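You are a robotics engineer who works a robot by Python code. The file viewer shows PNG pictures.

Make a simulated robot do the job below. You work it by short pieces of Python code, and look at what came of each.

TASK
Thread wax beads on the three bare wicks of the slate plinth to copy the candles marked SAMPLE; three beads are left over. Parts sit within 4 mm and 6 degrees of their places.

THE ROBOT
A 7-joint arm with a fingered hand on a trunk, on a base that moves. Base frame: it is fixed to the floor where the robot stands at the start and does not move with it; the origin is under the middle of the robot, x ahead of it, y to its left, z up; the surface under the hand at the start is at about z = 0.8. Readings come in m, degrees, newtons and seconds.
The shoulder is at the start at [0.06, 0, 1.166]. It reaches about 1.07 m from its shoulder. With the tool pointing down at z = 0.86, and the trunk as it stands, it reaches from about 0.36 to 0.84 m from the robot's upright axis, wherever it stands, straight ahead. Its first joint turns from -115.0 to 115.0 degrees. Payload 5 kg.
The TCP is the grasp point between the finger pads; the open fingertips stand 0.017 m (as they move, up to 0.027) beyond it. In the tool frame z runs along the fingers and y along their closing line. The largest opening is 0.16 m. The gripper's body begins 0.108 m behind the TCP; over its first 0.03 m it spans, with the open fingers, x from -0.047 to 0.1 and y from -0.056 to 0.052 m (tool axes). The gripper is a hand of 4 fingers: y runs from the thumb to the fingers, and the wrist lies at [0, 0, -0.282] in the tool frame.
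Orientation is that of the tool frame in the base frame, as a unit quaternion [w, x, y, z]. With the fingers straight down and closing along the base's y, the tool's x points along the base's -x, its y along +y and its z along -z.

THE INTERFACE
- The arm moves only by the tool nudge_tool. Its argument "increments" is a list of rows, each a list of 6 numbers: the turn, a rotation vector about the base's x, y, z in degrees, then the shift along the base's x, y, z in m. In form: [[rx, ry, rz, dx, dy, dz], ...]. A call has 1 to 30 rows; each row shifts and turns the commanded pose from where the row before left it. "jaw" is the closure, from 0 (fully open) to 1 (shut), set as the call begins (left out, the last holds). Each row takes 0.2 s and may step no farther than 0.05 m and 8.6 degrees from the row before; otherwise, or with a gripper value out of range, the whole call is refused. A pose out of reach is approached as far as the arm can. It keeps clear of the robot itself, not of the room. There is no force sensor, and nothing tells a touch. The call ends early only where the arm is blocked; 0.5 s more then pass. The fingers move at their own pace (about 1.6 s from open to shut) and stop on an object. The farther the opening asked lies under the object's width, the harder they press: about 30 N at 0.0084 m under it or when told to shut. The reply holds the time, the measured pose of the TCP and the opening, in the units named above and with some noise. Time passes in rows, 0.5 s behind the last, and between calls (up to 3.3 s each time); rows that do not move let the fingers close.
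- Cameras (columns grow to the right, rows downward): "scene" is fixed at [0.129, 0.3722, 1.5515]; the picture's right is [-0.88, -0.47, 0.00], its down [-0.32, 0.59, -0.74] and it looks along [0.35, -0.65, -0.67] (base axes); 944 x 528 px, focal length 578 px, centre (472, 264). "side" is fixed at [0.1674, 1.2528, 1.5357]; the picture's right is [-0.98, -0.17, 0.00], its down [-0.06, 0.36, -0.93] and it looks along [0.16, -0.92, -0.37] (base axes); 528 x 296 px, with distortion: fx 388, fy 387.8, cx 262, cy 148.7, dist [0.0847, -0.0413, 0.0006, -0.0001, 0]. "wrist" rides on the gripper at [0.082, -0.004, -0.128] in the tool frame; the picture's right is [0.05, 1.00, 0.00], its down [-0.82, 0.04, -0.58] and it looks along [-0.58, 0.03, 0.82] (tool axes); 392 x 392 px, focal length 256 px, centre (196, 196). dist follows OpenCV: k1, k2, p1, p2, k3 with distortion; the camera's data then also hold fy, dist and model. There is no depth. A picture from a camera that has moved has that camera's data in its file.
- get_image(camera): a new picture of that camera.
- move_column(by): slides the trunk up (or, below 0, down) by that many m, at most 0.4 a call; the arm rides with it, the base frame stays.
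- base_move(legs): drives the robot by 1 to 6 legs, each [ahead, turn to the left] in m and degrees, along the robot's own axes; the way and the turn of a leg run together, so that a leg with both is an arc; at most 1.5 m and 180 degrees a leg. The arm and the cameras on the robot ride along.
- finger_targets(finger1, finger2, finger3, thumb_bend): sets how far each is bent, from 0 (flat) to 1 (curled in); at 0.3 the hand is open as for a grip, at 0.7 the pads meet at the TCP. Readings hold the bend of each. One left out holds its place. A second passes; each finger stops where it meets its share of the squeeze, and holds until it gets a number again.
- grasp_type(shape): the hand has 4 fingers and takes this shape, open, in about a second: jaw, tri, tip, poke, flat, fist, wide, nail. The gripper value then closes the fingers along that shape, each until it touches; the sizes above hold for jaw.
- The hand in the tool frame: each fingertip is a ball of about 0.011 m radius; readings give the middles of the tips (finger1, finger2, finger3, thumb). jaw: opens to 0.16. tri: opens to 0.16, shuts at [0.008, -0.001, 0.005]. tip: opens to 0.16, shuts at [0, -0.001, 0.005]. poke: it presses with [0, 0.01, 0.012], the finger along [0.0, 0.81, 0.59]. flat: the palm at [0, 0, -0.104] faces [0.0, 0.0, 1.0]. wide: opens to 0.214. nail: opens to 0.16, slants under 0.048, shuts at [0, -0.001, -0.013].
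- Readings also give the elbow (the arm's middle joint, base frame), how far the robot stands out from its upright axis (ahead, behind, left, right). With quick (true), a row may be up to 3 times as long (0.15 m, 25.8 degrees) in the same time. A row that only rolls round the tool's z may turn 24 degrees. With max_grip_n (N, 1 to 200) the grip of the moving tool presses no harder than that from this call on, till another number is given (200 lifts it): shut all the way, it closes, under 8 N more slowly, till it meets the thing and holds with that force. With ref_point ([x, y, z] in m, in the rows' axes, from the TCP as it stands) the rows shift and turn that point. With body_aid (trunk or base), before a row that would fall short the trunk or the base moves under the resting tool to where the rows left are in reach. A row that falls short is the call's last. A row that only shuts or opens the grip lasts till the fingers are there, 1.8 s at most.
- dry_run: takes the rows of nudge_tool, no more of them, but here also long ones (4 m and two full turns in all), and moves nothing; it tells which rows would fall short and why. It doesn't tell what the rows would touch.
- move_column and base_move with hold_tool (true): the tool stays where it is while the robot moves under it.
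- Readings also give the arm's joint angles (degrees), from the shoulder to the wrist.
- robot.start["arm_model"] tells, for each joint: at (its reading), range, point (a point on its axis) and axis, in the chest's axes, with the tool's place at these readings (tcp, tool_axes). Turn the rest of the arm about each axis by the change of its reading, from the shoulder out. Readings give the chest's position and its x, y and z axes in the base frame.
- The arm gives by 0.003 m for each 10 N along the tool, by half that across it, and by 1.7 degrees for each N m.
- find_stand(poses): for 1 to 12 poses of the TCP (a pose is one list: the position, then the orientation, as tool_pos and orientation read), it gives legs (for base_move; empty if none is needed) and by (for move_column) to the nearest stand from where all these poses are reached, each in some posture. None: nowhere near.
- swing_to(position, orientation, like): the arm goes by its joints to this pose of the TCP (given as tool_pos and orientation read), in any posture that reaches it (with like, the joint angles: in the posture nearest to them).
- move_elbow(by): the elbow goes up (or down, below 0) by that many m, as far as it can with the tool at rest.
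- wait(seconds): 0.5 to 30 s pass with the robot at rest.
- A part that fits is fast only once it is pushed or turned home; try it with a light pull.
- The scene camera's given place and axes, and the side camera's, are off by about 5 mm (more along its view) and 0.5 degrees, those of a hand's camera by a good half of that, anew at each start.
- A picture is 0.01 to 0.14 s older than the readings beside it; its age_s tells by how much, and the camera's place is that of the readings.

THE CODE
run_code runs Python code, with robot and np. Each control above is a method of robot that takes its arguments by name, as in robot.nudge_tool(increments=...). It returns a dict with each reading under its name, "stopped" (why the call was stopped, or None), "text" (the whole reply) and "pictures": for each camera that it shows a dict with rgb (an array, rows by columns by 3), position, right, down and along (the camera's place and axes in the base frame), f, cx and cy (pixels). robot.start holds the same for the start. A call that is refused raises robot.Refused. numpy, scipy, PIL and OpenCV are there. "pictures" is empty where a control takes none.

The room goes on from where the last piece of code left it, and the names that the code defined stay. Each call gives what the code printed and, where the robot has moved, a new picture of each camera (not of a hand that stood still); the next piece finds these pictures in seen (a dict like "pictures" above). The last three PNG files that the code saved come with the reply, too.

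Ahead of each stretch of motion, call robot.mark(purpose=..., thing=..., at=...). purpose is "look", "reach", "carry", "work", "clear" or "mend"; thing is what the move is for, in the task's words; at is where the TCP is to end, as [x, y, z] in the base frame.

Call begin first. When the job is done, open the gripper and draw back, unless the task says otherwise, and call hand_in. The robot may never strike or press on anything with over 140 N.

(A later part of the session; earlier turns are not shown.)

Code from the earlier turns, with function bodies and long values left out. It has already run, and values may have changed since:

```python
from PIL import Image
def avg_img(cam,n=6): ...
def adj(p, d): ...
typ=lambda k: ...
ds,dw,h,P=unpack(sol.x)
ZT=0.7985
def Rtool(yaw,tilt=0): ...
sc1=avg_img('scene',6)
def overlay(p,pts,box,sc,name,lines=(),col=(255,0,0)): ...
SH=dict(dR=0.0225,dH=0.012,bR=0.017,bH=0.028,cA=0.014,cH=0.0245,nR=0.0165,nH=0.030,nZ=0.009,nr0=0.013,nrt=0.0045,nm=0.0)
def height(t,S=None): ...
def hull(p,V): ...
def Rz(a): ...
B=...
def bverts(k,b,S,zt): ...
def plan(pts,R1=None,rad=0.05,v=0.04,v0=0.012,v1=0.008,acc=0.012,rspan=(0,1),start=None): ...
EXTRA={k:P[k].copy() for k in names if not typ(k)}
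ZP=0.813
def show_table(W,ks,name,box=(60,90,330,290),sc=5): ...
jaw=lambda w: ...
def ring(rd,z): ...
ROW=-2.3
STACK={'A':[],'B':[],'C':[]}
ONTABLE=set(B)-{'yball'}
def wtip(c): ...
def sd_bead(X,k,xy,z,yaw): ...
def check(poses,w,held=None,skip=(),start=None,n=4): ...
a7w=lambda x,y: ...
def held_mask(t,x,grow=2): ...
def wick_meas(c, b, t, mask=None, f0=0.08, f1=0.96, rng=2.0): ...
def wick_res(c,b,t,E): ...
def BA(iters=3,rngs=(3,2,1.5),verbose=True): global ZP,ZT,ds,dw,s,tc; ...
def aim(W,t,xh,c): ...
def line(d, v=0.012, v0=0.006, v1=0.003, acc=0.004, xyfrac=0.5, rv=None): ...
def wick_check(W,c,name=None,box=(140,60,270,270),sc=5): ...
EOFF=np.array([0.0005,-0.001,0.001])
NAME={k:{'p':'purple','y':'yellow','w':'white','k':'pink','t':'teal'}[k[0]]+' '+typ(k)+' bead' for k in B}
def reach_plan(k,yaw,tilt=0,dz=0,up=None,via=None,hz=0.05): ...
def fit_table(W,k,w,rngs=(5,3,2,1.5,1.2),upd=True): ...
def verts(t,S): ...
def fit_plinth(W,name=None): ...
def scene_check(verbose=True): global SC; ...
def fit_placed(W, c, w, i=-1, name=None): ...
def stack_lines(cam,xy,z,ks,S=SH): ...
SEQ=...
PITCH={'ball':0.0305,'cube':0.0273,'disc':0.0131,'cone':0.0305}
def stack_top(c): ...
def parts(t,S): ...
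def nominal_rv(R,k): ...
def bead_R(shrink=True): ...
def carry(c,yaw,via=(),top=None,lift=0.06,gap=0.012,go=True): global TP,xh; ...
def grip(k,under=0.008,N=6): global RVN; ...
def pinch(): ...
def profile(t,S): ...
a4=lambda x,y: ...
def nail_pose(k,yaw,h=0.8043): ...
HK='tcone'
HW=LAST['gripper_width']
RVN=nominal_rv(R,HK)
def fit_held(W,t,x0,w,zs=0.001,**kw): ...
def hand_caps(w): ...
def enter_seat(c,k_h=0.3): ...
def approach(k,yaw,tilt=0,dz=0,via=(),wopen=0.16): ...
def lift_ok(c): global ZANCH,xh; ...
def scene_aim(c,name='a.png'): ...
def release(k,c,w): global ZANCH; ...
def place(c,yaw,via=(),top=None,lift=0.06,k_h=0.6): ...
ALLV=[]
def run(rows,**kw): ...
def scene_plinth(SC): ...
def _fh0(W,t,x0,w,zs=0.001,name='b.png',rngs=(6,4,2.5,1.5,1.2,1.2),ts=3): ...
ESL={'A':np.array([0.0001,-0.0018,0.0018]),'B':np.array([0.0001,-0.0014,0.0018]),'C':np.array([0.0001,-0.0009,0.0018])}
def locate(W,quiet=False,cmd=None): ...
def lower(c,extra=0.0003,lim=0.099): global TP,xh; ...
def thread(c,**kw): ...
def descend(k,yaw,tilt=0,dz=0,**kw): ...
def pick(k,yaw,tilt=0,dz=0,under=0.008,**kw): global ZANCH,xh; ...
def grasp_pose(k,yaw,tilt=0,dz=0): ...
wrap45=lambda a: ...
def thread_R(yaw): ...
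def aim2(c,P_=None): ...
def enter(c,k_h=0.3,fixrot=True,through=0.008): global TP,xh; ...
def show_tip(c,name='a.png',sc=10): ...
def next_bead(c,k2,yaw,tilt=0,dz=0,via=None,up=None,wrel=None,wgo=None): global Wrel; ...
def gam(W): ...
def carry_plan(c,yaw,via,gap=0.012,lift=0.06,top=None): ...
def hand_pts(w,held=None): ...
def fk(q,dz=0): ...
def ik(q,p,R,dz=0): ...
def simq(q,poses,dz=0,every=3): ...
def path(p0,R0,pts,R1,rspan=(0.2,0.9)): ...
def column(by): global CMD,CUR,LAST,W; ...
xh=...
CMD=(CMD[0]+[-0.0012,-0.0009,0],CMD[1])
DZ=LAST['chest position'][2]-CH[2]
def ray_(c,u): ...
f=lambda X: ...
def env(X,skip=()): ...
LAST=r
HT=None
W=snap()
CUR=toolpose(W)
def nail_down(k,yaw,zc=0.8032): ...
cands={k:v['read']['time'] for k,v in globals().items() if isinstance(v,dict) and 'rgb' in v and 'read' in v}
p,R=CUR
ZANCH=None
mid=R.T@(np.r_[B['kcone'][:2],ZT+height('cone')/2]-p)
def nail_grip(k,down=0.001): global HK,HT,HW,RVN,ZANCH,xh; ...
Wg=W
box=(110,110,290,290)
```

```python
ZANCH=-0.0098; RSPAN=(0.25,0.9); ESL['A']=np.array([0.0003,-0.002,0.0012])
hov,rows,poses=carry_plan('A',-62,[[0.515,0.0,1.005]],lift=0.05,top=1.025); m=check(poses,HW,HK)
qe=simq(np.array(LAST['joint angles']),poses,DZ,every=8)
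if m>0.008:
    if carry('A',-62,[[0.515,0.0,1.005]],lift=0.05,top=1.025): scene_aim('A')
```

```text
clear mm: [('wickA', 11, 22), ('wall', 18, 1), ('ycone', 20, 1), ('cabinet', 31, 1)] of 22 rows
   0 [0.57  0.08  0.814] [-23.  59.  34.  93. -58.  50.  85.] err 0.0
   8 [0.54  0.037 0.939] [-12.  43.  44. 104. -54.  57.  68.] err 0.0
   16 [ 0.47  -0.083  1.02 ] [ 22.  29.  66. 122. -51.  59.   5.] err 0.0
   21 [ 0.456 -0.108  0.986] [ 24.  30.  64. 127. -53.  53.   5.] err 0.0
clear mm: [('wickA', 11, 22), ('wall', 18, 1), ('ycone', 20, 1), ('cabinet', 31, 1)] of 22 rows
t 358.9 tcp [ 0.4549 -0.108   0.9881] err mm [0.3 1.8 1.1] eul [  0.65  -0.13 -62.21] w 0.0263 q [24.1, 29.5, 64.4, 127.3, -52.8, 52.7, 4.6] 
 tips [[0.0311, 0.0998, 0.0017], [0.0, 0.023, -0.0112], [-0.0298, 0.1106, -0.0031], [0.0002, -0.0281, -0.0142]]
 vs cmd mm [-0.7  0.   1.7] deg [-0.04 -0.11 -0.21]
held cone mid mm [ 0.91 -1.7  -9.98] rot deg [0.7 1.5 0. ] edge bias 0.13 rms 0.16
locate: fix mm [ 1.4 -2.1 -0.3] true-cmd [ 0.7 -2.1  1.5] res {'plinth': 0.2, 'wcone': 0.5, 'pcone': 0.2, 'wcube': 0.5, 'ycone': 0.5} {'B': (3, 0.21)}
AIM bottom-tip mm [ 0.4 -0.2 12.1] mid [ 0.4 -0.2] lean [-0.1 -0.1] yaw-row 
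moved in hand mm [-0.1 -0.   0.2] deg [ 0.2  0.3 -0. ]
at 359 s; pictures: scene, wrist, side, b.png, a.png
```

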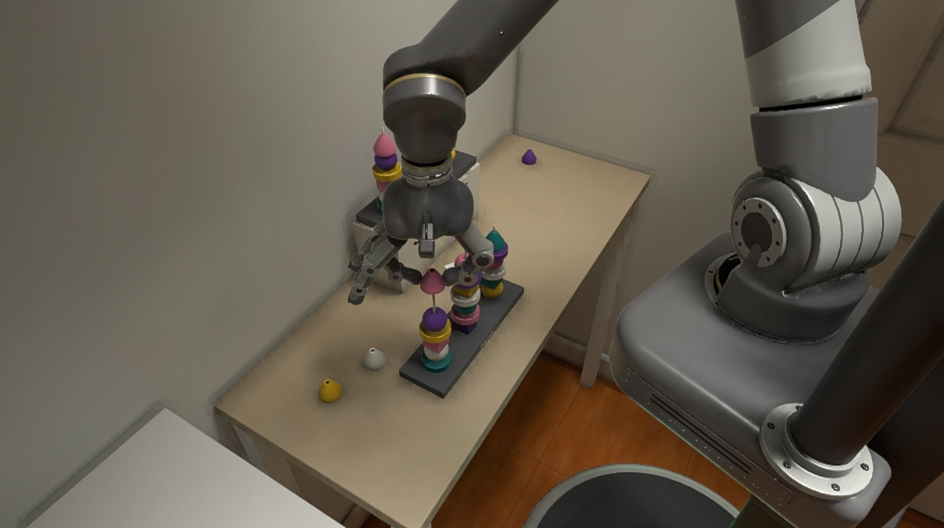

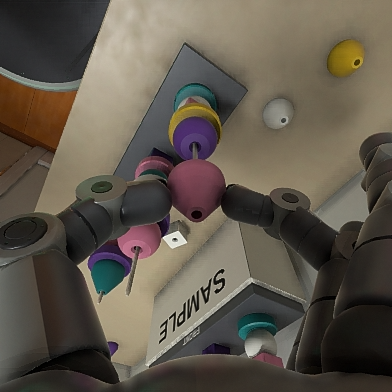

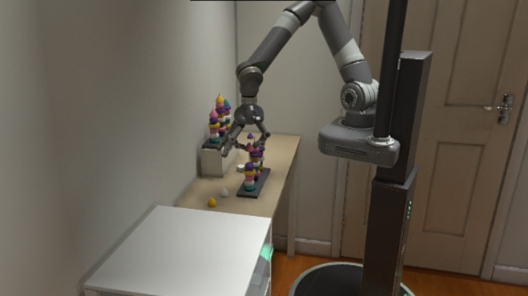

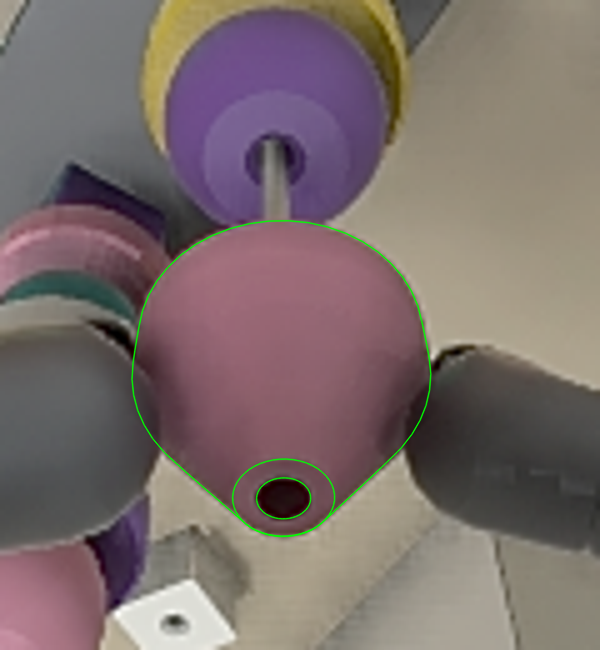

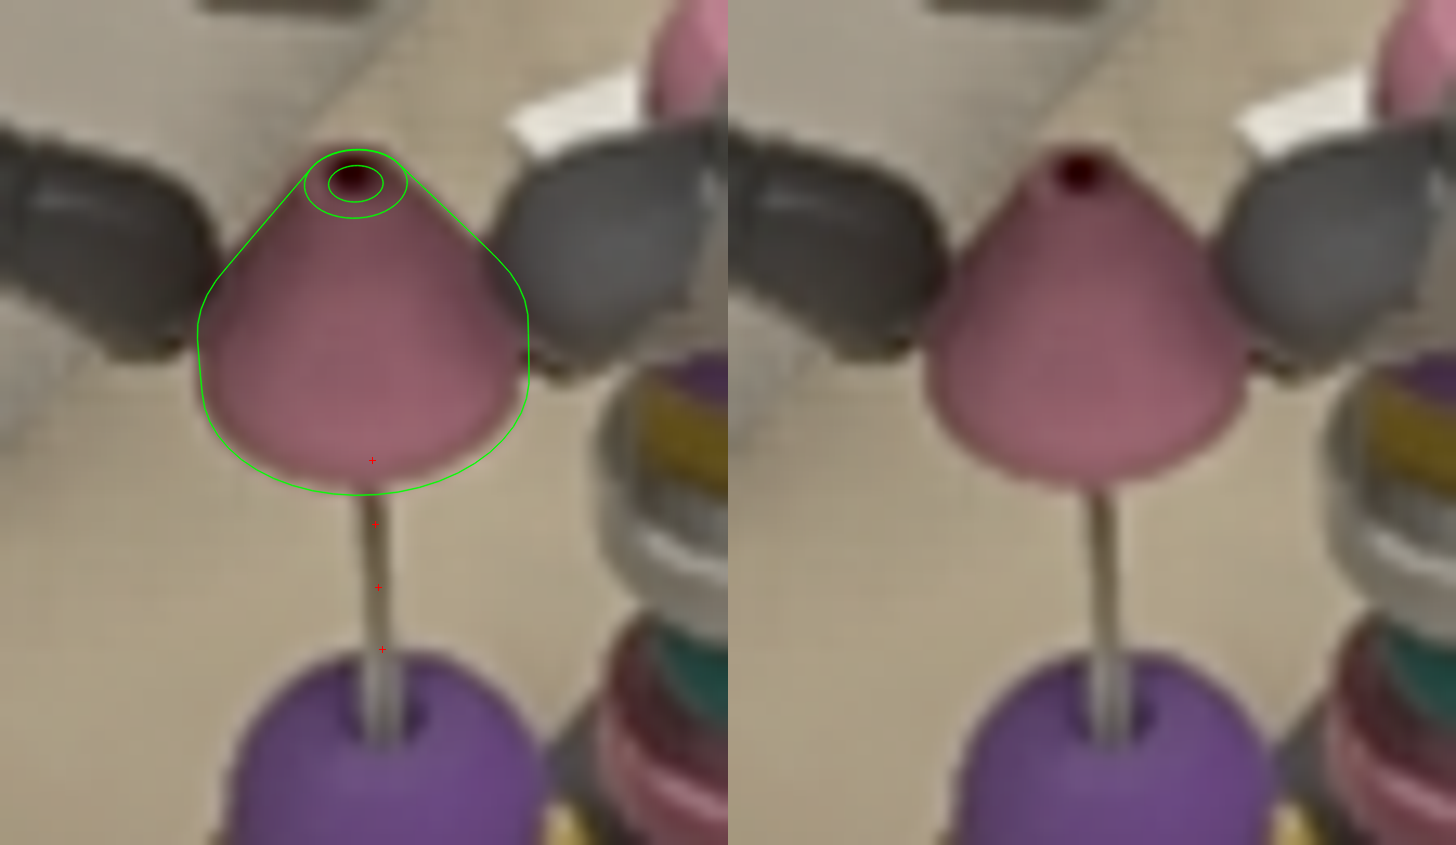

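```python
m=check([(CMD[0]-[0,0,0.055],CMD[1])],0.045,skip=['wickA'])
if m>0.005: enter_seat('A')
```

```text
clear mm: [('A:pball', 13, 1), ('A:ydisc', 31, 1), ('B:pdisc2', 39, 1), ('wickB', 40, 1)] of 1 rows
AIM bottom-tip mm [ 0.4 -0.2 12.1] mid [ 0.4 -0.2] lean [-0.1 -0.1] yaw-row 
corr mm [-0.3  0.2] rot [-0.  0.  0.]
 vs cmd mm [ 0.4 -1.5  0.5] deg [-0.07 -0.05 -0.18]
held cone mid mm [ 0.91 -2.32 -9.97] rot deg [-0.9  1.2  0. ] edge bias 0.17 rms 0.18
locate: fix mm [-0.1 -0.6  0.2] true-cmd [ 0.3 -2.1  0.7] res {'plinth': 0.3, 'wcone': 0.4, 'wcube': 0.5, 'ycone': 0.5} {'B': (6, 0.17)}
AIM bottom-tip mm [ -0.7  -0.2 -41.5] mid [-0.8 -0.3] lean [-0.4 -0.6] yaw-row 
moved in hand px [-1.1 -0.1] deg [-1.6 -0.3 -0. ]
AIM bottom-tip mm [ -0.7  -0.2 -41.5] mid [-0.8 -0.3] lean [-0.4 -0.6] yaw-row 
gap to stack mm -0.5
at 361 s; pictures: scene, wrist, side, b.png
```

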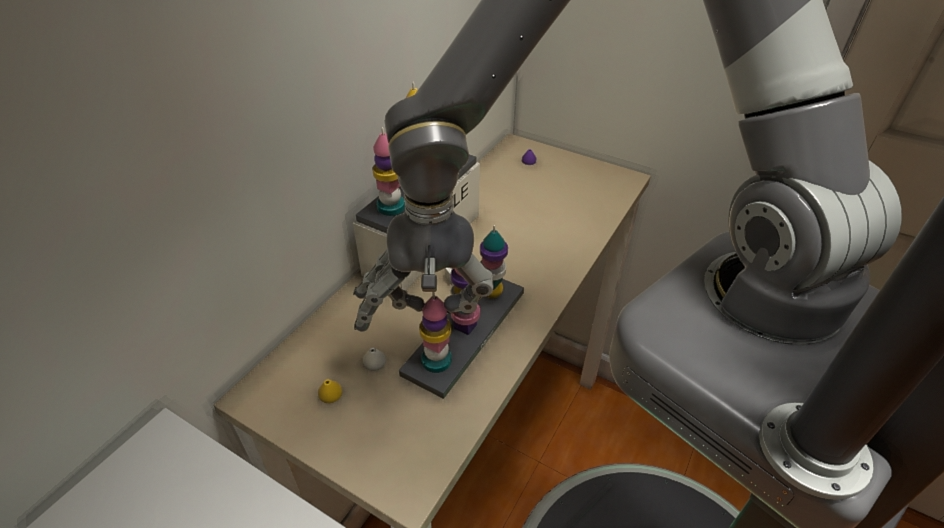

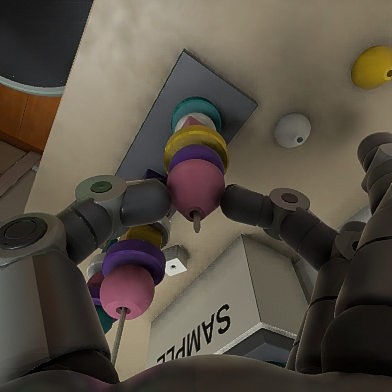

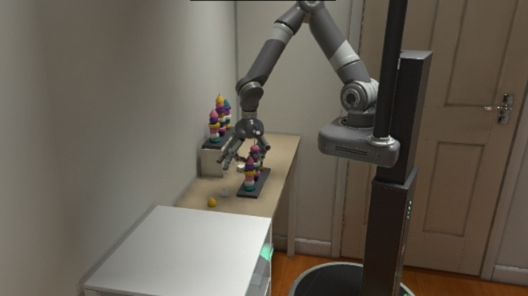

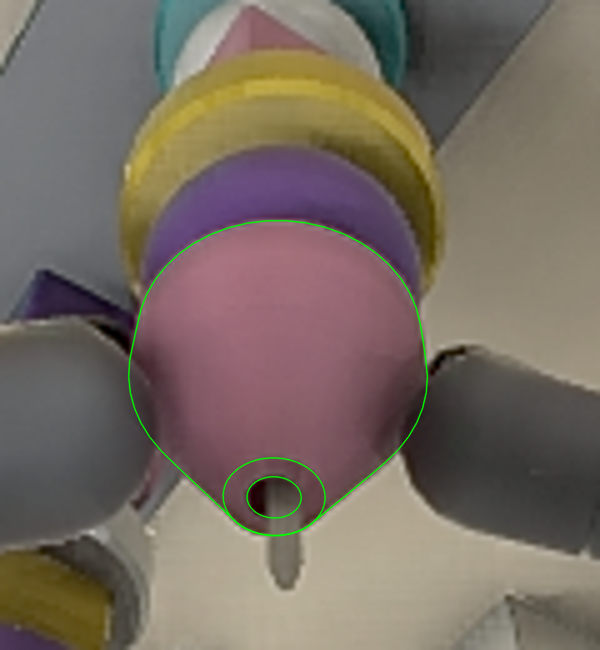

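```python
STACK['A'].append('kcone'); YAWC=-48
g,Rg=nail_pose('ycone',YAWC); hv=g+[0,0,0.042]-EOFF
rows,poses=plan([np.r_[CMD[0][:2],1.01],[0.54,-0.01,0.985],hv+[0,0,0.04],hv],Rg,rad=[0.03,0.06,0.04],v=0.042,v0=0.008,v1=0.006,acc=0.011,start=CMD,rspan=(0.2,0.88))
m=check(poses,0.045,skip=['A:kcone']); check(poses[3:],0.045,start=poses[2]); m2=check([(g,Rg)],0.045,start=poses[-1],skip=['ycone']); STACK['A'].pop()
if min(m,m2)>0.008:
    release('kcone','A',0.045); print(LAST['gripper_width'],LAST['fingertips']); e=fit_placed(W,'A',0.045,name='a.png')
    if LAST['gripper_width']>0.040:
        robot.mark(purpose='reach',thing=NAME['ycone'],at=[float(v) for v in g])
        run(rows); fit_table(W,'ycone',0.045); show_table(W,['ycone'],'b.png',box=(90,80,310,250),sc=4)
```

```text
clear mm: [('A:pball', 15, 1), ('wall', 17, 12), ('wickA', 19, 1), ('ycone', 20, 12)] of 12 rows
clear mm: [('wall', 17, 9), ('ycone', 20, 9), ('wickA', 25, 1), ('A:kcone', 34, 1)] of 9 rows
clear mm: [('wcone', 16, 1), ('wall', 16, 1), ('plinth', 35, 1), ('cabinet', 40, 1)] of 1 rows
 vs cmd mm [ 0.3 -1.7  0.8] deg [-0.07 -0.13 -0.21]
0.0471 [[0.0297, 0.1234, -0.0133], [0.0005, 0.0324, -0.0121], [-0.0303, 0.1243, -0.013], [0.0001, -0.0351, -0.0142]]
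placed kcone off mm,deg [-1.1  1.2  4.5 -0. ] rms 0.52
t 365.6 tcp [0.5742 0.0155 0.845 ] err mm [-0.6  1.3 -1. ] eul [-4.000e-02  4.000e-02 -4.823e+01] w 0.0471 q [-7.7, 58.4, 46.5, 99.1, -70.5, 56.7, 3.6] 
 tips [[0.0301, 0.1235, -0.0151], [0.0005, 0.0324, -0.0121], [-0.0293, 0.1258, -0.0145], [0.0001, -0.0351, -0.0142]]
 vs cmd mm [-0.3 -0.4 -0.3] deg [ 0.01  0.05 -0.23]
ycone shift [-0.9  1.2 -0. ] -> [ 0.5718  0.0157 -0.    ] rms 0.41
at 366 s; pictures: scene, wrist, side, a.png, b.png
```

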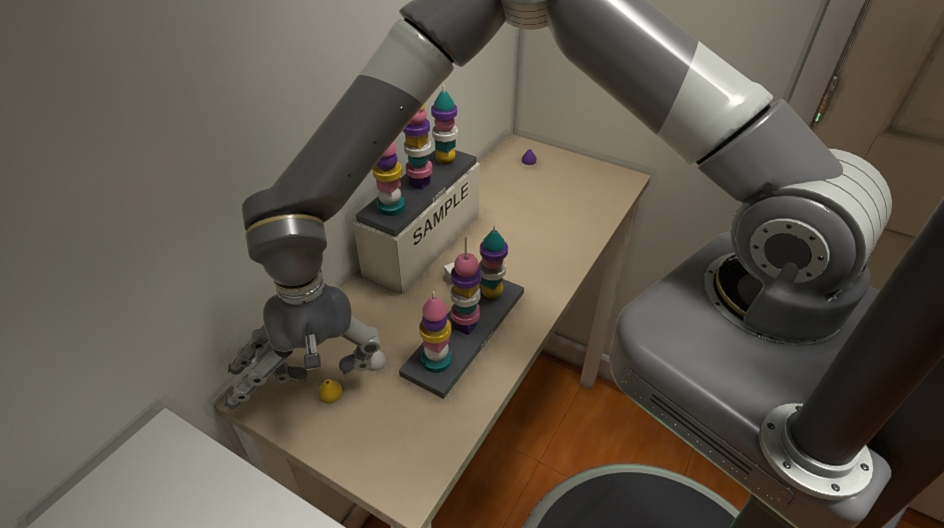

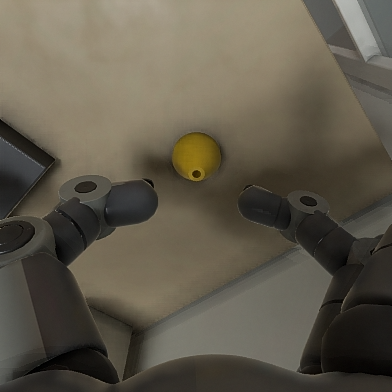

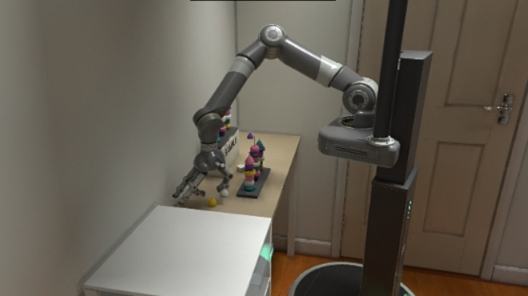

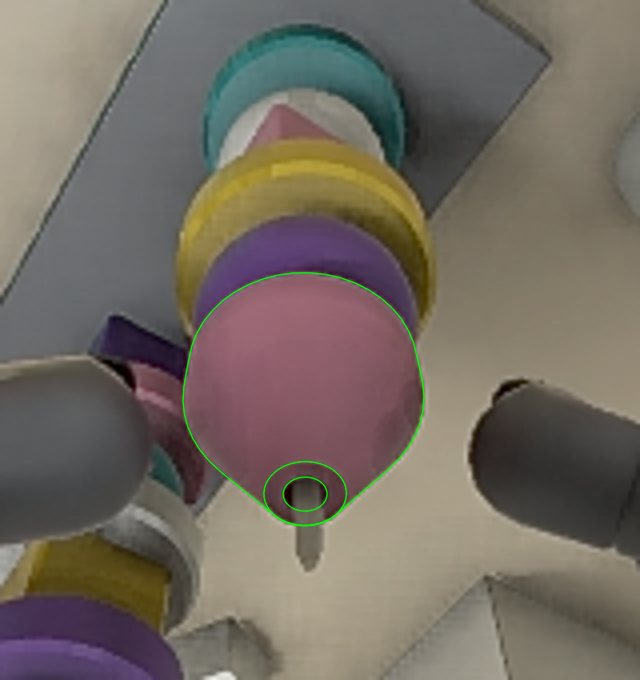

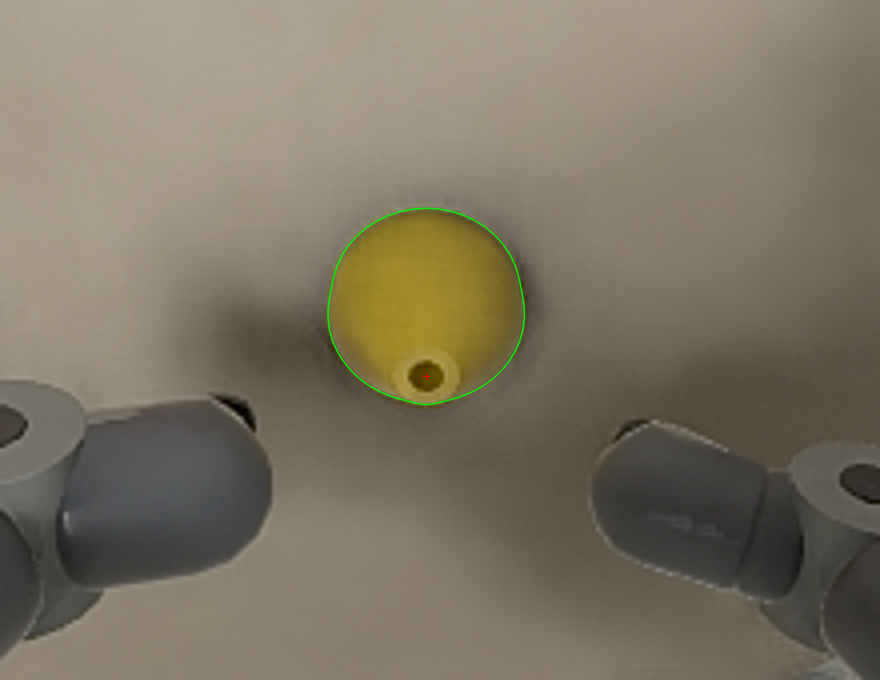

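```python
nail_down('ycone',YAWC,zc=0.8027)
p,R=CUR; mid=R.T@(np.r_[B['ycone'][:2],ZT+height('cone')/2]-p); x=fit_held(W,'cone',np.r_[mid,nominal_rv(R,'ycone')],0.045,zs=0.005)
```

```text
clear mm: [('wcone', 17, 2), ('wall', 17, 1), ('plinth', 35, 2), ('cabinet', 39, 1)] of 2 rows
d mm [ -0.3   0.7 -42.6]
t 367.4 tcp [0.5733 0.0161 0.8026] err mm [-0.6 -0.1  0.2] eul [ 3.000e-02  2.200e-01 -4.813e+01] w 0.0471 q [-9.7, 62.4, 43.3, 97.7, -72.3, 53.0, 6.3] 
 tips [[0.0301, 0.1235, -0.0151], [0.0005, 0.0324, -0.0121], [-0.0293, 0.1258, -0.0145], [0.0001, -0.0351, -0.0142]]
 vs cmd mm [-0.9 -0.5 -0.1] deg [ 0.18  0.13 -0.13]
ycone shift [-1.5  0.9  0. ] -> [0.5704 0.0166 0.    ] rms 0.31
cone in tool mm [ 2.3 -1.9  2.3] [0.5729, 0.0162, 0.8042]
held cone mid mm [  2.2   -1.88 -11.77] rot deg [ 0.  -0.1  0. ] edge bias -0.02 rms 0.14
at 367 s; pictures: scene, wrist, side, b.png
```

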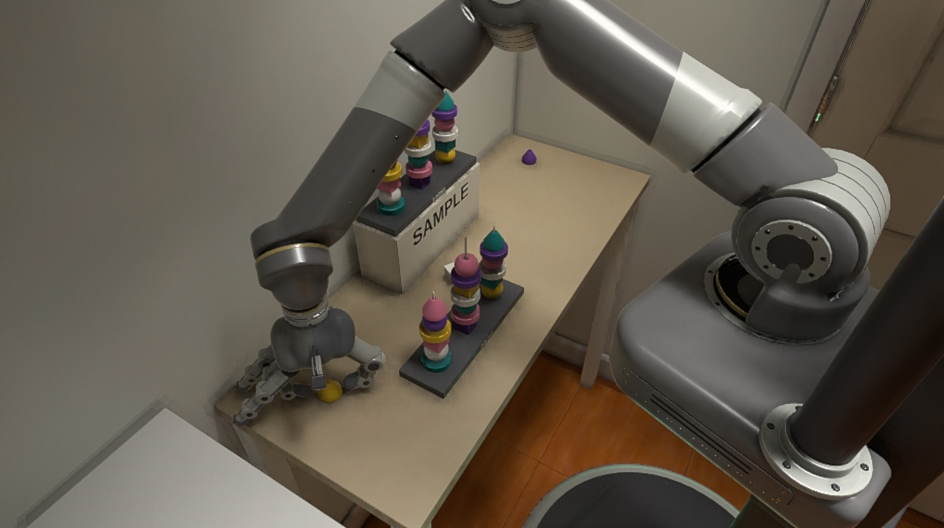

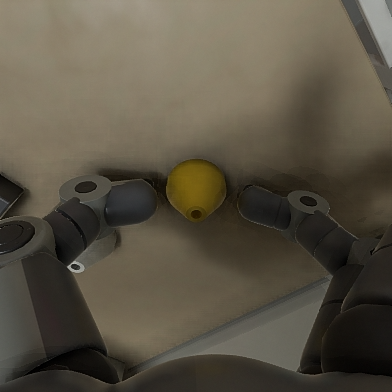

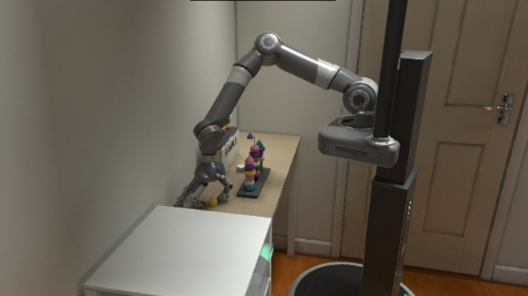

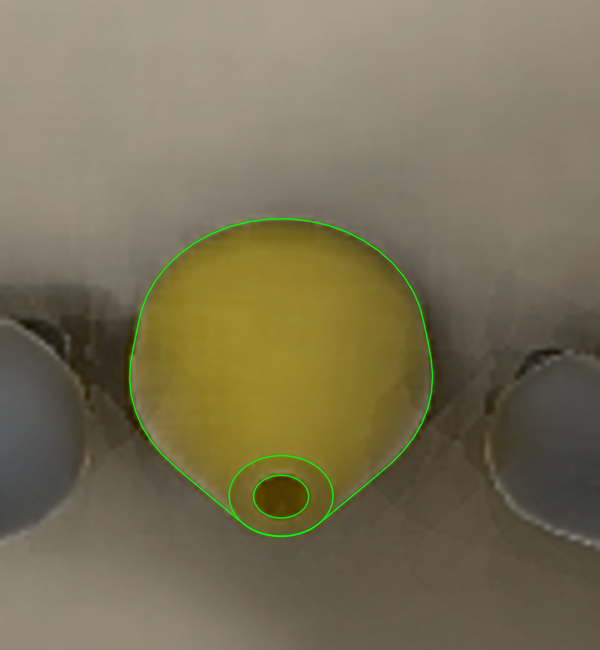

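```python
nail_grip('ycone',down=0.0004)
if HW<0.0295:
    Wg=W; print(lift_ok('B'), LAST['gripper_width'], LAST['fingertips'], ZANCH)
    box=(110,110,290,290); Image.fromarray(np.hstack([overlay(gam(Wg),[],box,4,None),overlay(gam(W),[],box,4,None)])).save('a.png')
```

```text
t 369.3 tcp [0.5753 0.0156 0.8043] err mm [ 2.  -0.5  2.1] eul [ 8.300e-01 -4.000e-02 -4.818e+01] w 0.0263 q [-9.4, 62.1, 43.4, 98.2, -72.6, 52.0, 7.0] 
 tips [[0.0305, 0.1047, -0.0009], [-0.0001, 0.0246, -0.012], [-0.0301, 0.1055, -0.0008], [-0.0001, -0.0269, -0.0123]]
 vs cmd mm [ 1. -1.  2.] deg [ 0.52 -0.65 -0.18]
held cone mid mm [  1.71  -1.11 -10.57] rot deg [ 0.5  0.5 -0. ] edge bias 0.06 rms 0.18
w 0.0263
 vs cmd mm [ 1.  -2.7  0.4] deg [ 0.21 -0.16 -0.21]
held cone mid mm [  1.76  -1.12 -10.63] rot deg [ 0.3  0.3 -0. ] edge bias -0.01 rms 0.19
lift check: image shift px [-0. -0.] z -0.1
True 0.0266 [[0.0296, 0.0995, 0.0019], [-0.0001, 0.0246, -0.012], [-0.0302, 0.1007, 0.0006], [-0.0001, -0.0269, -0.0123]] -0.010260993940802396
at 370 s; pictures: scene, wrist, side, b.png, a.png
```

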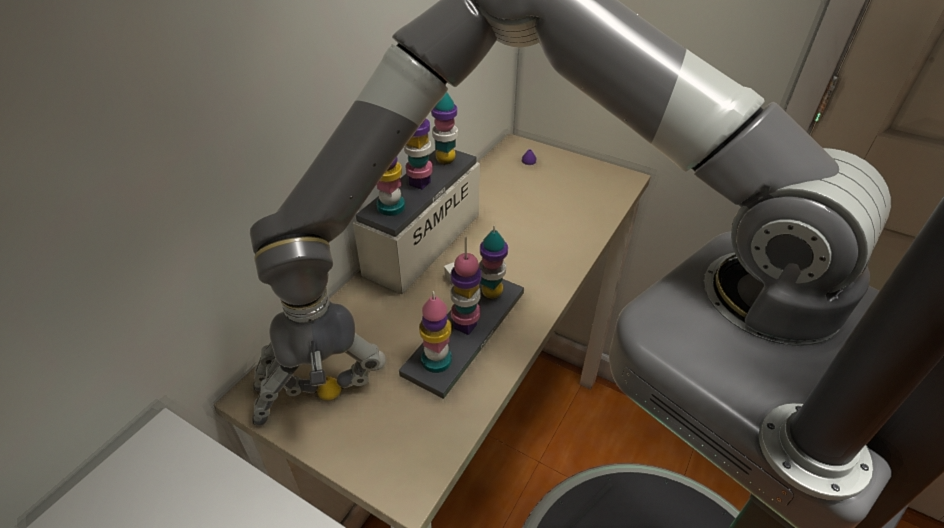

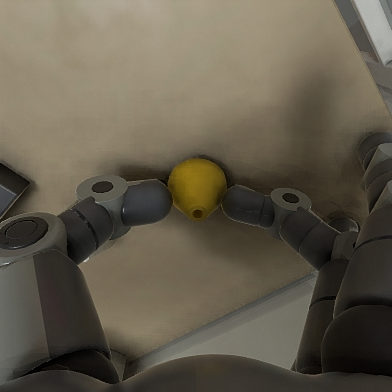

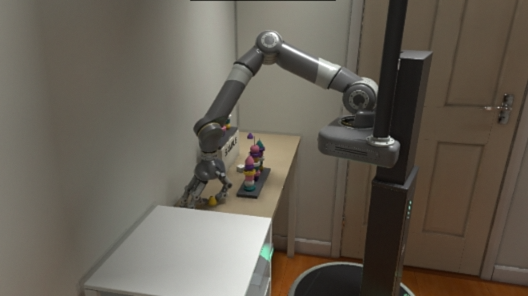

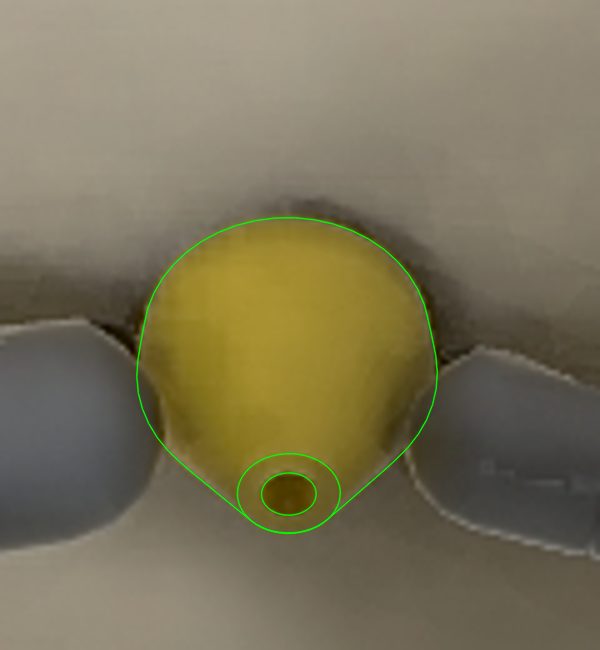

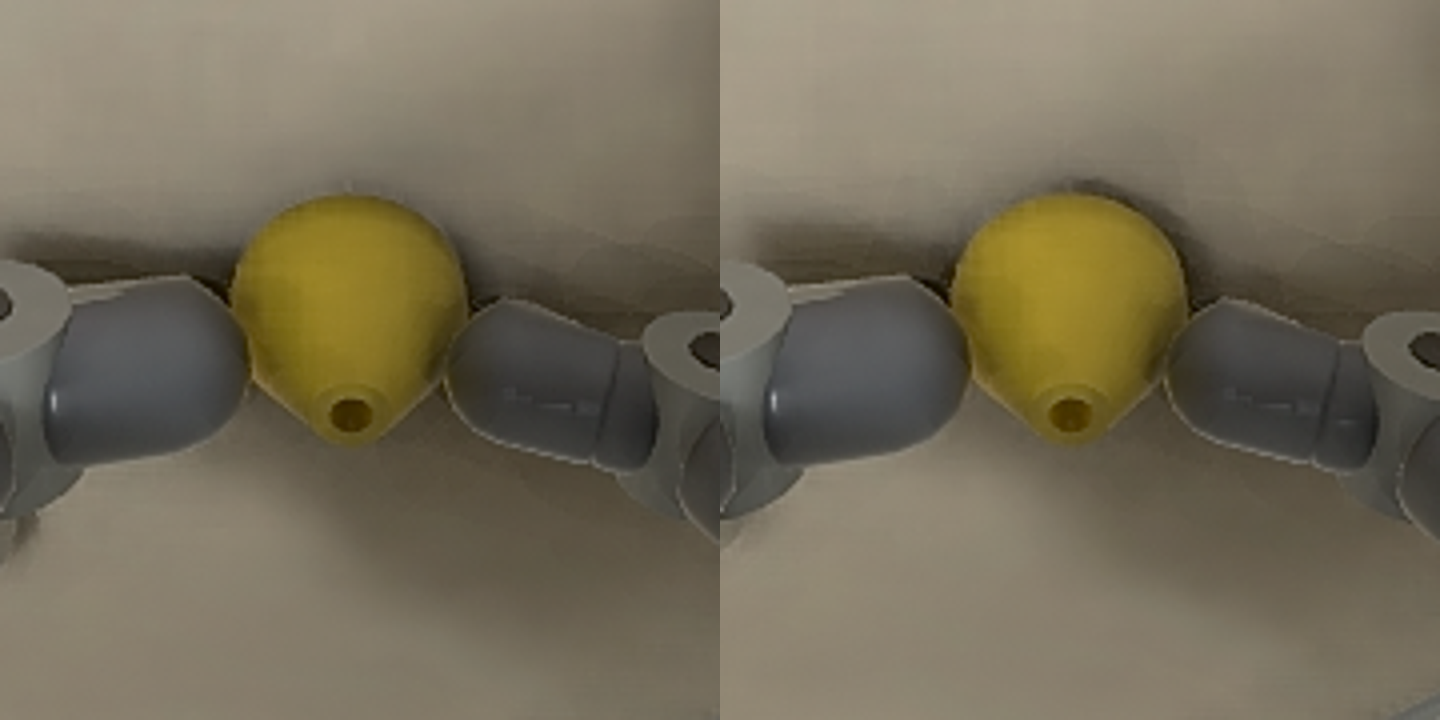

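```python
ZANCH=-0.0101; RSPAN=(0.25,0.9); ESL['B']=np.array([0.0005,-0.002,0.001])
via=[[0.53,-0.05,1.045]]
hov,rows,poses=carry_plan('B',-55,via,lift=0.05,top=1.068); m=check(poses,HW,HK)
qe=simq(np.array(LAST['joint angles']),poses,DZ,every=8)
if m>0.008:
    if carry('B',-55,via,lift=0.05,top=1.068): scene_aim('B')
```

```text
clear mm: [('wickB', 11, 16), ('wall', 17, 1), ('wcone', 24, 1), ('cabinet', 39, 1)] of 16 rows
   0 [0.574 0.017 0.817] [-10.  61.  44.  97. -72.  54.   5.] err 0.0
   8 [ 0.519 -0.071  1.037] [ 16.  34.  64. 112. -54.  66. -12.] err 0.0
   15 [ 0.451 -0.196  1.028] [ 45.  25.  73. 128. -47.  57. -22.] err 0.0
clear mm: [('wickB', 11, 16), ('wall', 17, 1), ('wcone', 24, 1), ('cabinet', 39, 1)] of 16 rows
t 374.0 tcp [ 0.4513 -0.1979  1.0299] err mm [-1.2  1.   1.5] eul [  0.69  -0.28 -55.06] w 0.0266 q [46.2, 24.9, 74.7, 127.8, -47.7, 57.5, -21.2] 
 tips [[0.0296, 0.0995, 0.0019], [-0.0001, 0.0246, -0.012], [-0.0302, 0.1007, 0.0006], [-0.0001, -0.0269, -0.0123]]
 vs cmd mm [-0.2 -1.7  2. ] deg [-0.28 -0.02 -0.06]
held cone mid mm [  1.16  -1.03 -10.11] rot deg [ 0.6  1.6 -0. ] edge bias 0.05 rms 0.15
locate: fix mm [ 0.1  0.3 -0.7] true-cmd [-0.1 -1.4  1.2] res {'plinth': 0.1, 'wcone': 0.5, 'pcone': 0.2} {}
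AIM bottom-tip mm [-0.2  0.2 11.7] mid [-0.2  0.2] lean [ 0.2 -0.1] yaw-row 
moved in hand mm [-0.6  0.1  0.5] deg [0.2 1.3 0. ]
at 374 s; pictures: scene, wrist, side, b.png, a.png
```

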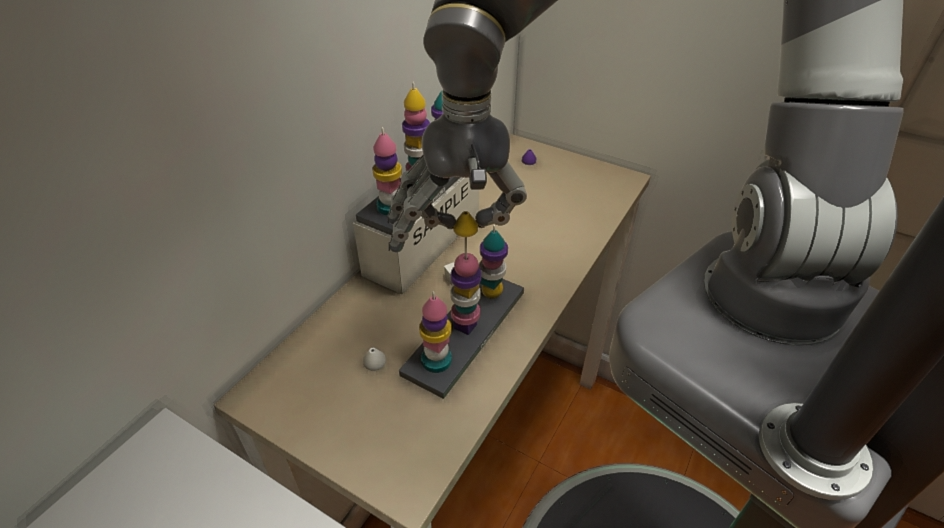

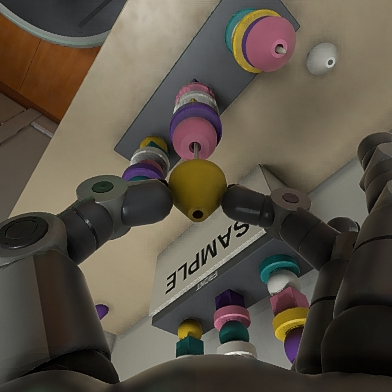

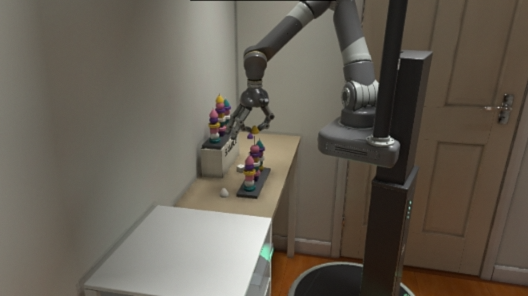

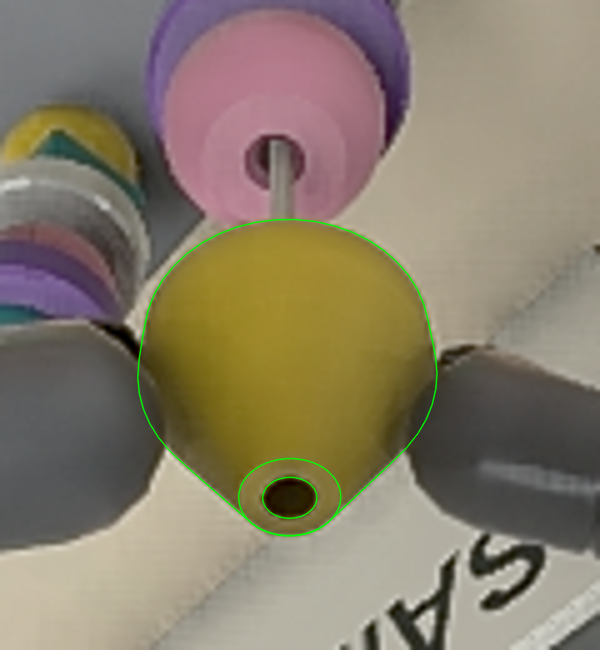

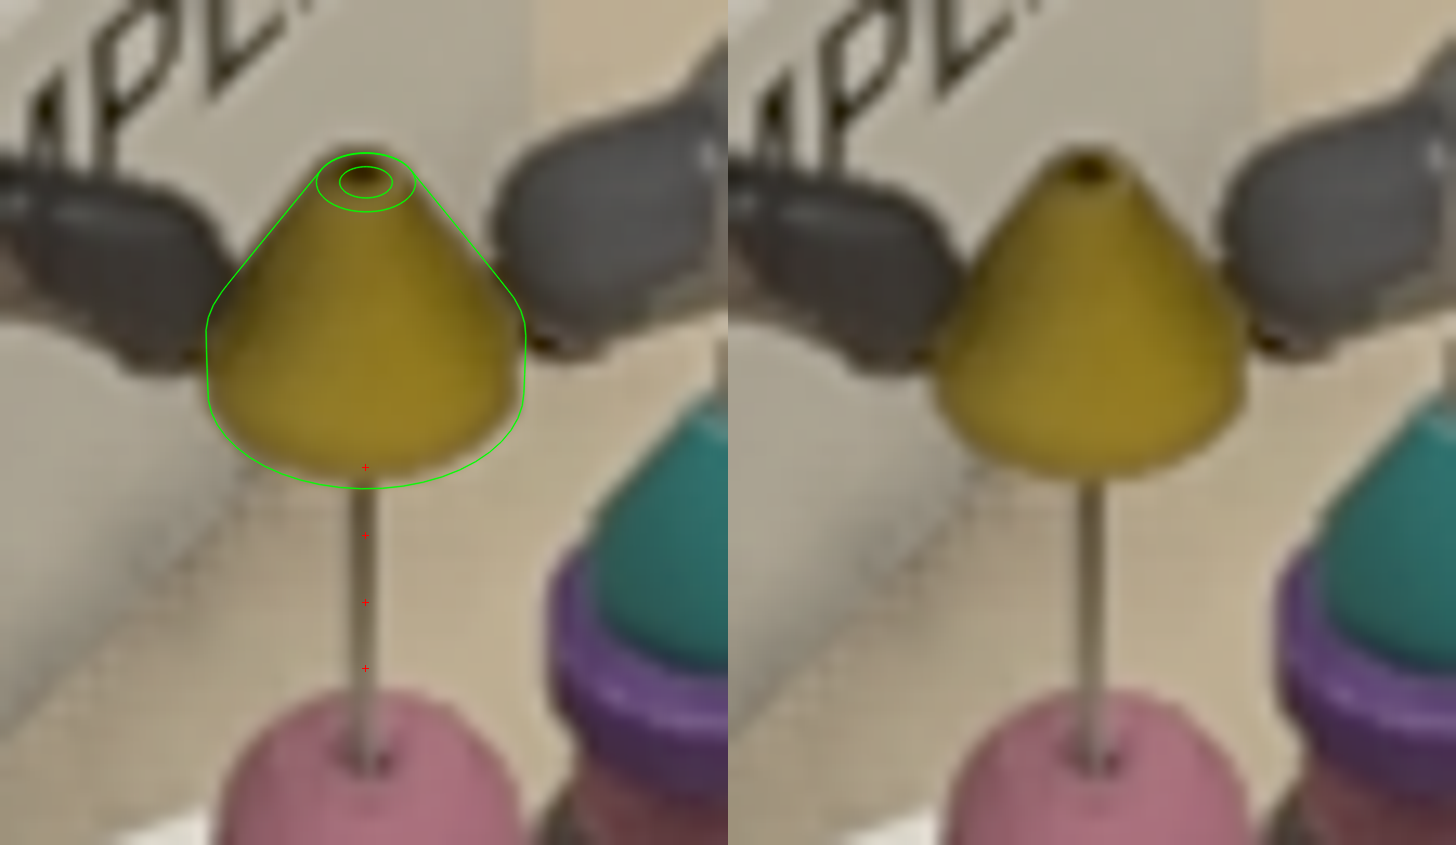

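```python
m=check([(CMD[0]-[0,0,0.056],CMD[1])],0.045,skip=['wickB'])
if m>0.005: enter_seat('B')
```

```text
clear mm: [('B:kball2', 14, 1), ('B:pdisc2', 32, 1), ('A:kcone', 41, 1), ('B:ycube', 46, 1)] of 1 rows
AIM bottom-tip mm [-0.2  0.2 11.7] mid [-0.2  0.2] lean [ 0.2 -0.1] yaw-row 
corr mm [-0. -0.] rot [-0. -0.  0.]
 vs cmd mm [ 0.5 -2.1  0.8] deg [-0.16 -0.18 -0.01]
held cone mid mm [  1.19  -1.68 -10.07] rot deg [-1.2  0.8 -0. ] edge bias 0.01 rms 0.23
locate: fix mm [0.9 0.1 0.1] true-cmd [ 1.4 -2.   0.9] res {'plinth': 0.1, 'wcone': 0.6} {}
AIM bottom-tip mm [  1.   -0.6 -42.4] mid [ 0.8 -0.8] lean [-0.8 -0.7] yaw-row 
moved in hand px [-1.1 -0.1] deg [-1.8 -0.8  0. ]
AIM bottom-tip mm [  1.   -0.6 -42.4] mid [ 0.8 -0.8] lean [-0.8 -0.7] yaw-row 
gap to stack mm -0.1
at 376 s; pictures: scene, wrist, side, b.png
```

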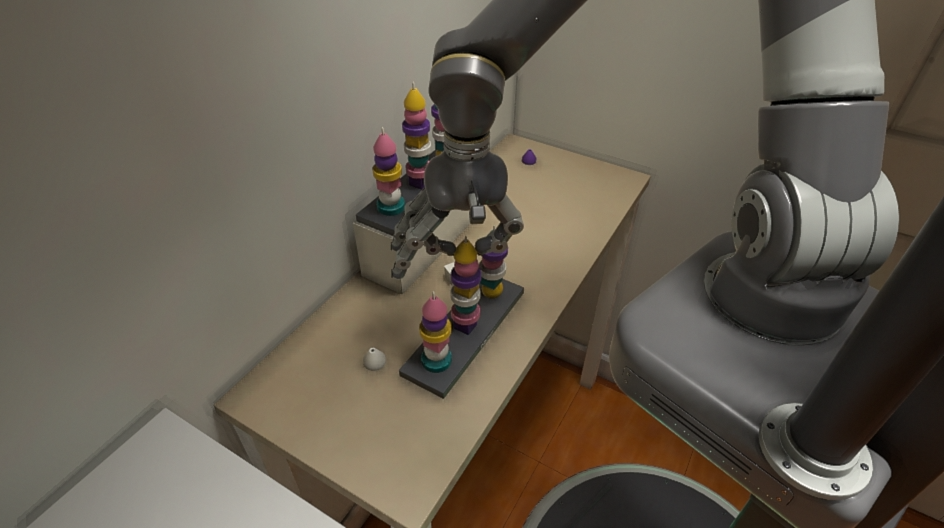

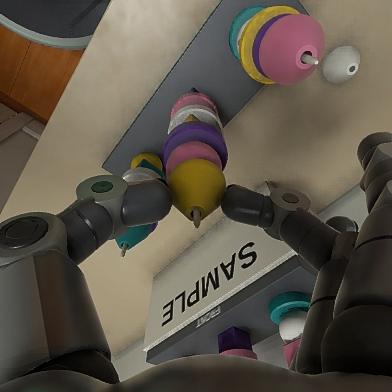

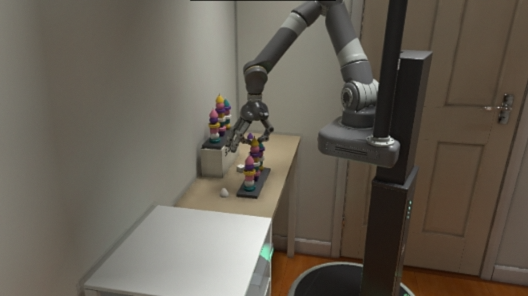

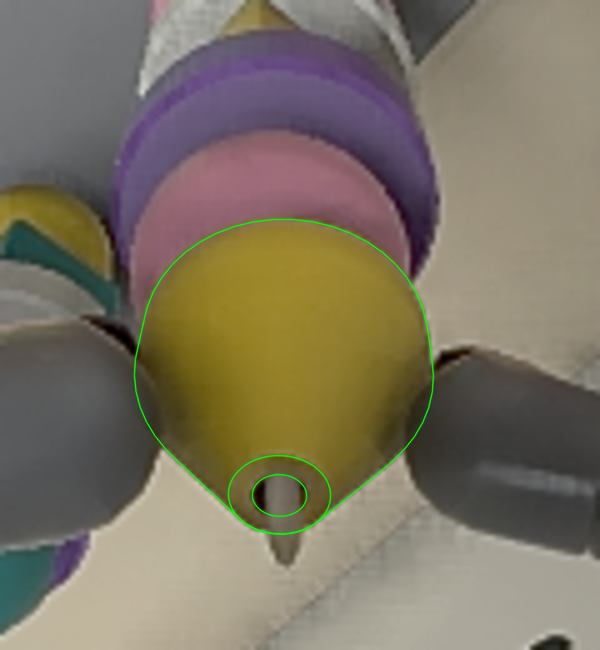

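```python
STACK['B'].append('ycone'); endp=np.array([0.385,-0.29,1.16])
rows,poses=plan([np.r_[CMD[0][:2],1.085],endp],Rtool(-25),rad=[0.04],v=0.035,v0=0.008,v1=0.008,acc=0.009,start=CMD,rspan=(0.35,0.95))
m=check(poses,0.06,skip=['B:ycone']); check(poses[3:],0.16,start=poses[2]); STACK['B'].pop()
qe=simq(np.array(LAST['joint angles']),poses,DZ,every=4)
dr=robot.dry_run(increments=rows.tolist())['text']; print(dr[:150])
if m>0.008 and dr.startswith('every'):
    release('ycone','B',0.046); print(LAST['gripper_width']); e=fit_placed(W,'B',0.046,name='a.png')
    if LAST['gripper_width']>0.040:
        robot.mark(purpose='clear',thing='the finished candles',at=[float(v) for v in endp])
        run(rows,jaw=0.0)
```

```text
clear mm: [('B:kball2', 22, 1), ('wickB', 27, 1), ('B:pdisc2', 38, 1), ('A:kcone', 42, 1)] of 11 rows
clear mm: [('wickA', 69, 1), ('A:kcone', 75, 1), ('B:ycone', 77, 1), ('wickB', 80, 1)] of 8 rows
   0 [ 0.451 -0.196  0.981] [ 38.  30.  65. 129. -53.  51. -13.] err 0.0
   4 [ 0.447 -0.202  1.079] [ 56.  21.  84. 125. -43.  64. -33.] err 0.0
   8 [ 0.396 -0.275  1.148] [ 87.  30. 112. 126. -54.  82. -69.] err 0.0
   10 [ 0.385 -0.29   1.16 ] [ 91.  32. 115. 125. -56.  86. -73.] err 0.0
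every row is in reach
fingertips at the last pose, as now bent (base frame): [[0.399, -0.188, 1.161], [0.393, -0.27, 1.175], [0.453, -0.213, 1.161], [
 vs cmd mm [ 0.3 -2.4  0.9] deg [-0.14 -0.19 -0.03]
0.0474
placed ycone off mm,deg [-0.2 -0.6  3.8 -0. ] rms 0.41
t 380.4 tcp [ 0.3844 -0.291   1.1602] err mm [-0.9  1.4 -0.8] eul [  0.2    0.03 -25.24] w 0.1585 q [91.6, 33.5, 115.3, 125.5, -56.5, 86.6, -72.0] 
 tips [[0.0298, 0.1226, -0.0133], [-0.0011, 0.0905, 0.0065], [-0.0301, 0.1248, -0.0149], [0.0005, -0.0925, 0.0046]]
 vs cmd mm [-0.6 -1.   0.2] deg [ 0.2  -0.05 -0.24]
at 380 s; pictures: scene, wrist, side, a.png
```

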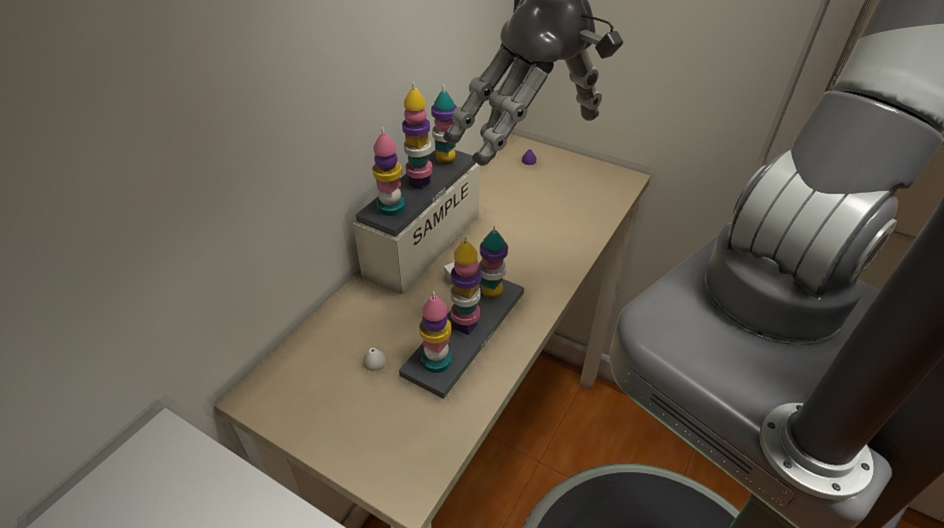

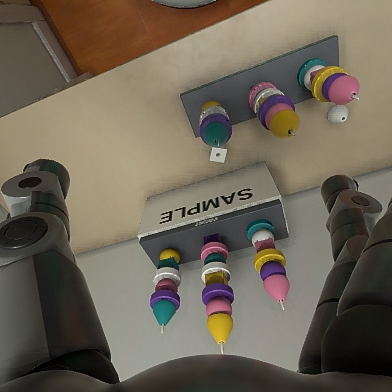

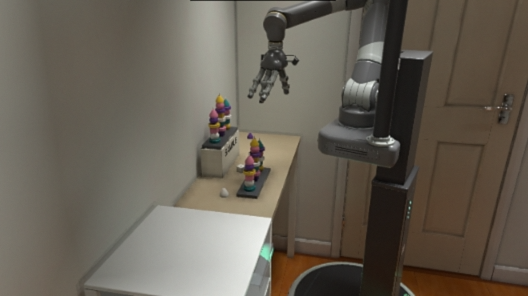

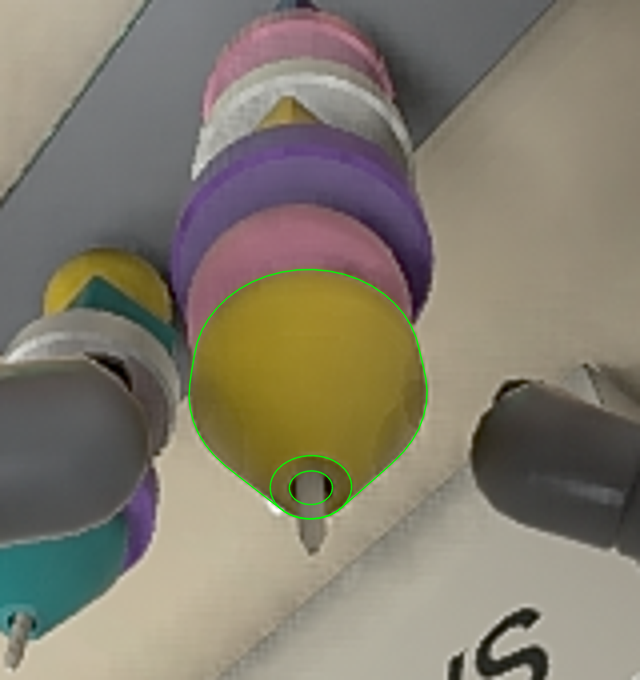

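```python
SCf=avg_img('scene',10); WF=avg_img('wrist',10)
a=overlay(gam(sc1),[],(350,75,490,230),5,None); b=overlay(gam(SCf),[],(395,220,535,400),5,None)
a=np.pad(a,((0,b.shape[0]-a.shape[0]),(0,0),(0,0))); Image.fromarray(np.hstack([a,b])).save('a.png')
cam=adj(SCf,ds); L=[]
for c in 'ABC':
    z=ZP
    for k in STACK[c]:
        hv,uv=hull(cam,verts(typ(k),SH)@Rz(ROW).T+np.r_[wtip(c)[:2],z]); L.append(uv[hv]); z+=PITCH[typ(k)]
V=np.array([EXTRA['pl%d'%i] for i in(1,2,3,4)]); hv,uv=hull(cam,V); L.append(uv[hv])
for k in ONTABLE: hv,uv=hull(cam,bverts(k,B[k],SH,ZT)); L.append(uv[hv])
overlay(gam(SCf),[],(355,220,535,400),6,'b.png',L)
overlay(gam(WF),[],(130,20,380,360),3,'c.png')
print(STACK, {c:STACK[c]==list(SEQ[c]) for c in 'ABC'}, ONTABLE)
```

```text
{'A': ['tdisc', 'wball', 'kcube', 'ydisc', 'pball', 'kcone'], 'B': ['pcube', 'kdisc', 'tball', 'wdisc2', 'ycube', 'pdisc2', 'kball2', 'ycone'], 'C': ['yball', 'tcube', 'wdisc1', 'kball1', 'pdisc1', 'tcone']} {'A': True, 'B': True, 'C': True} {'wcone', 'pcone', 'wcube'}
at 380 s; pictures: a.png, b.png, c.png
```

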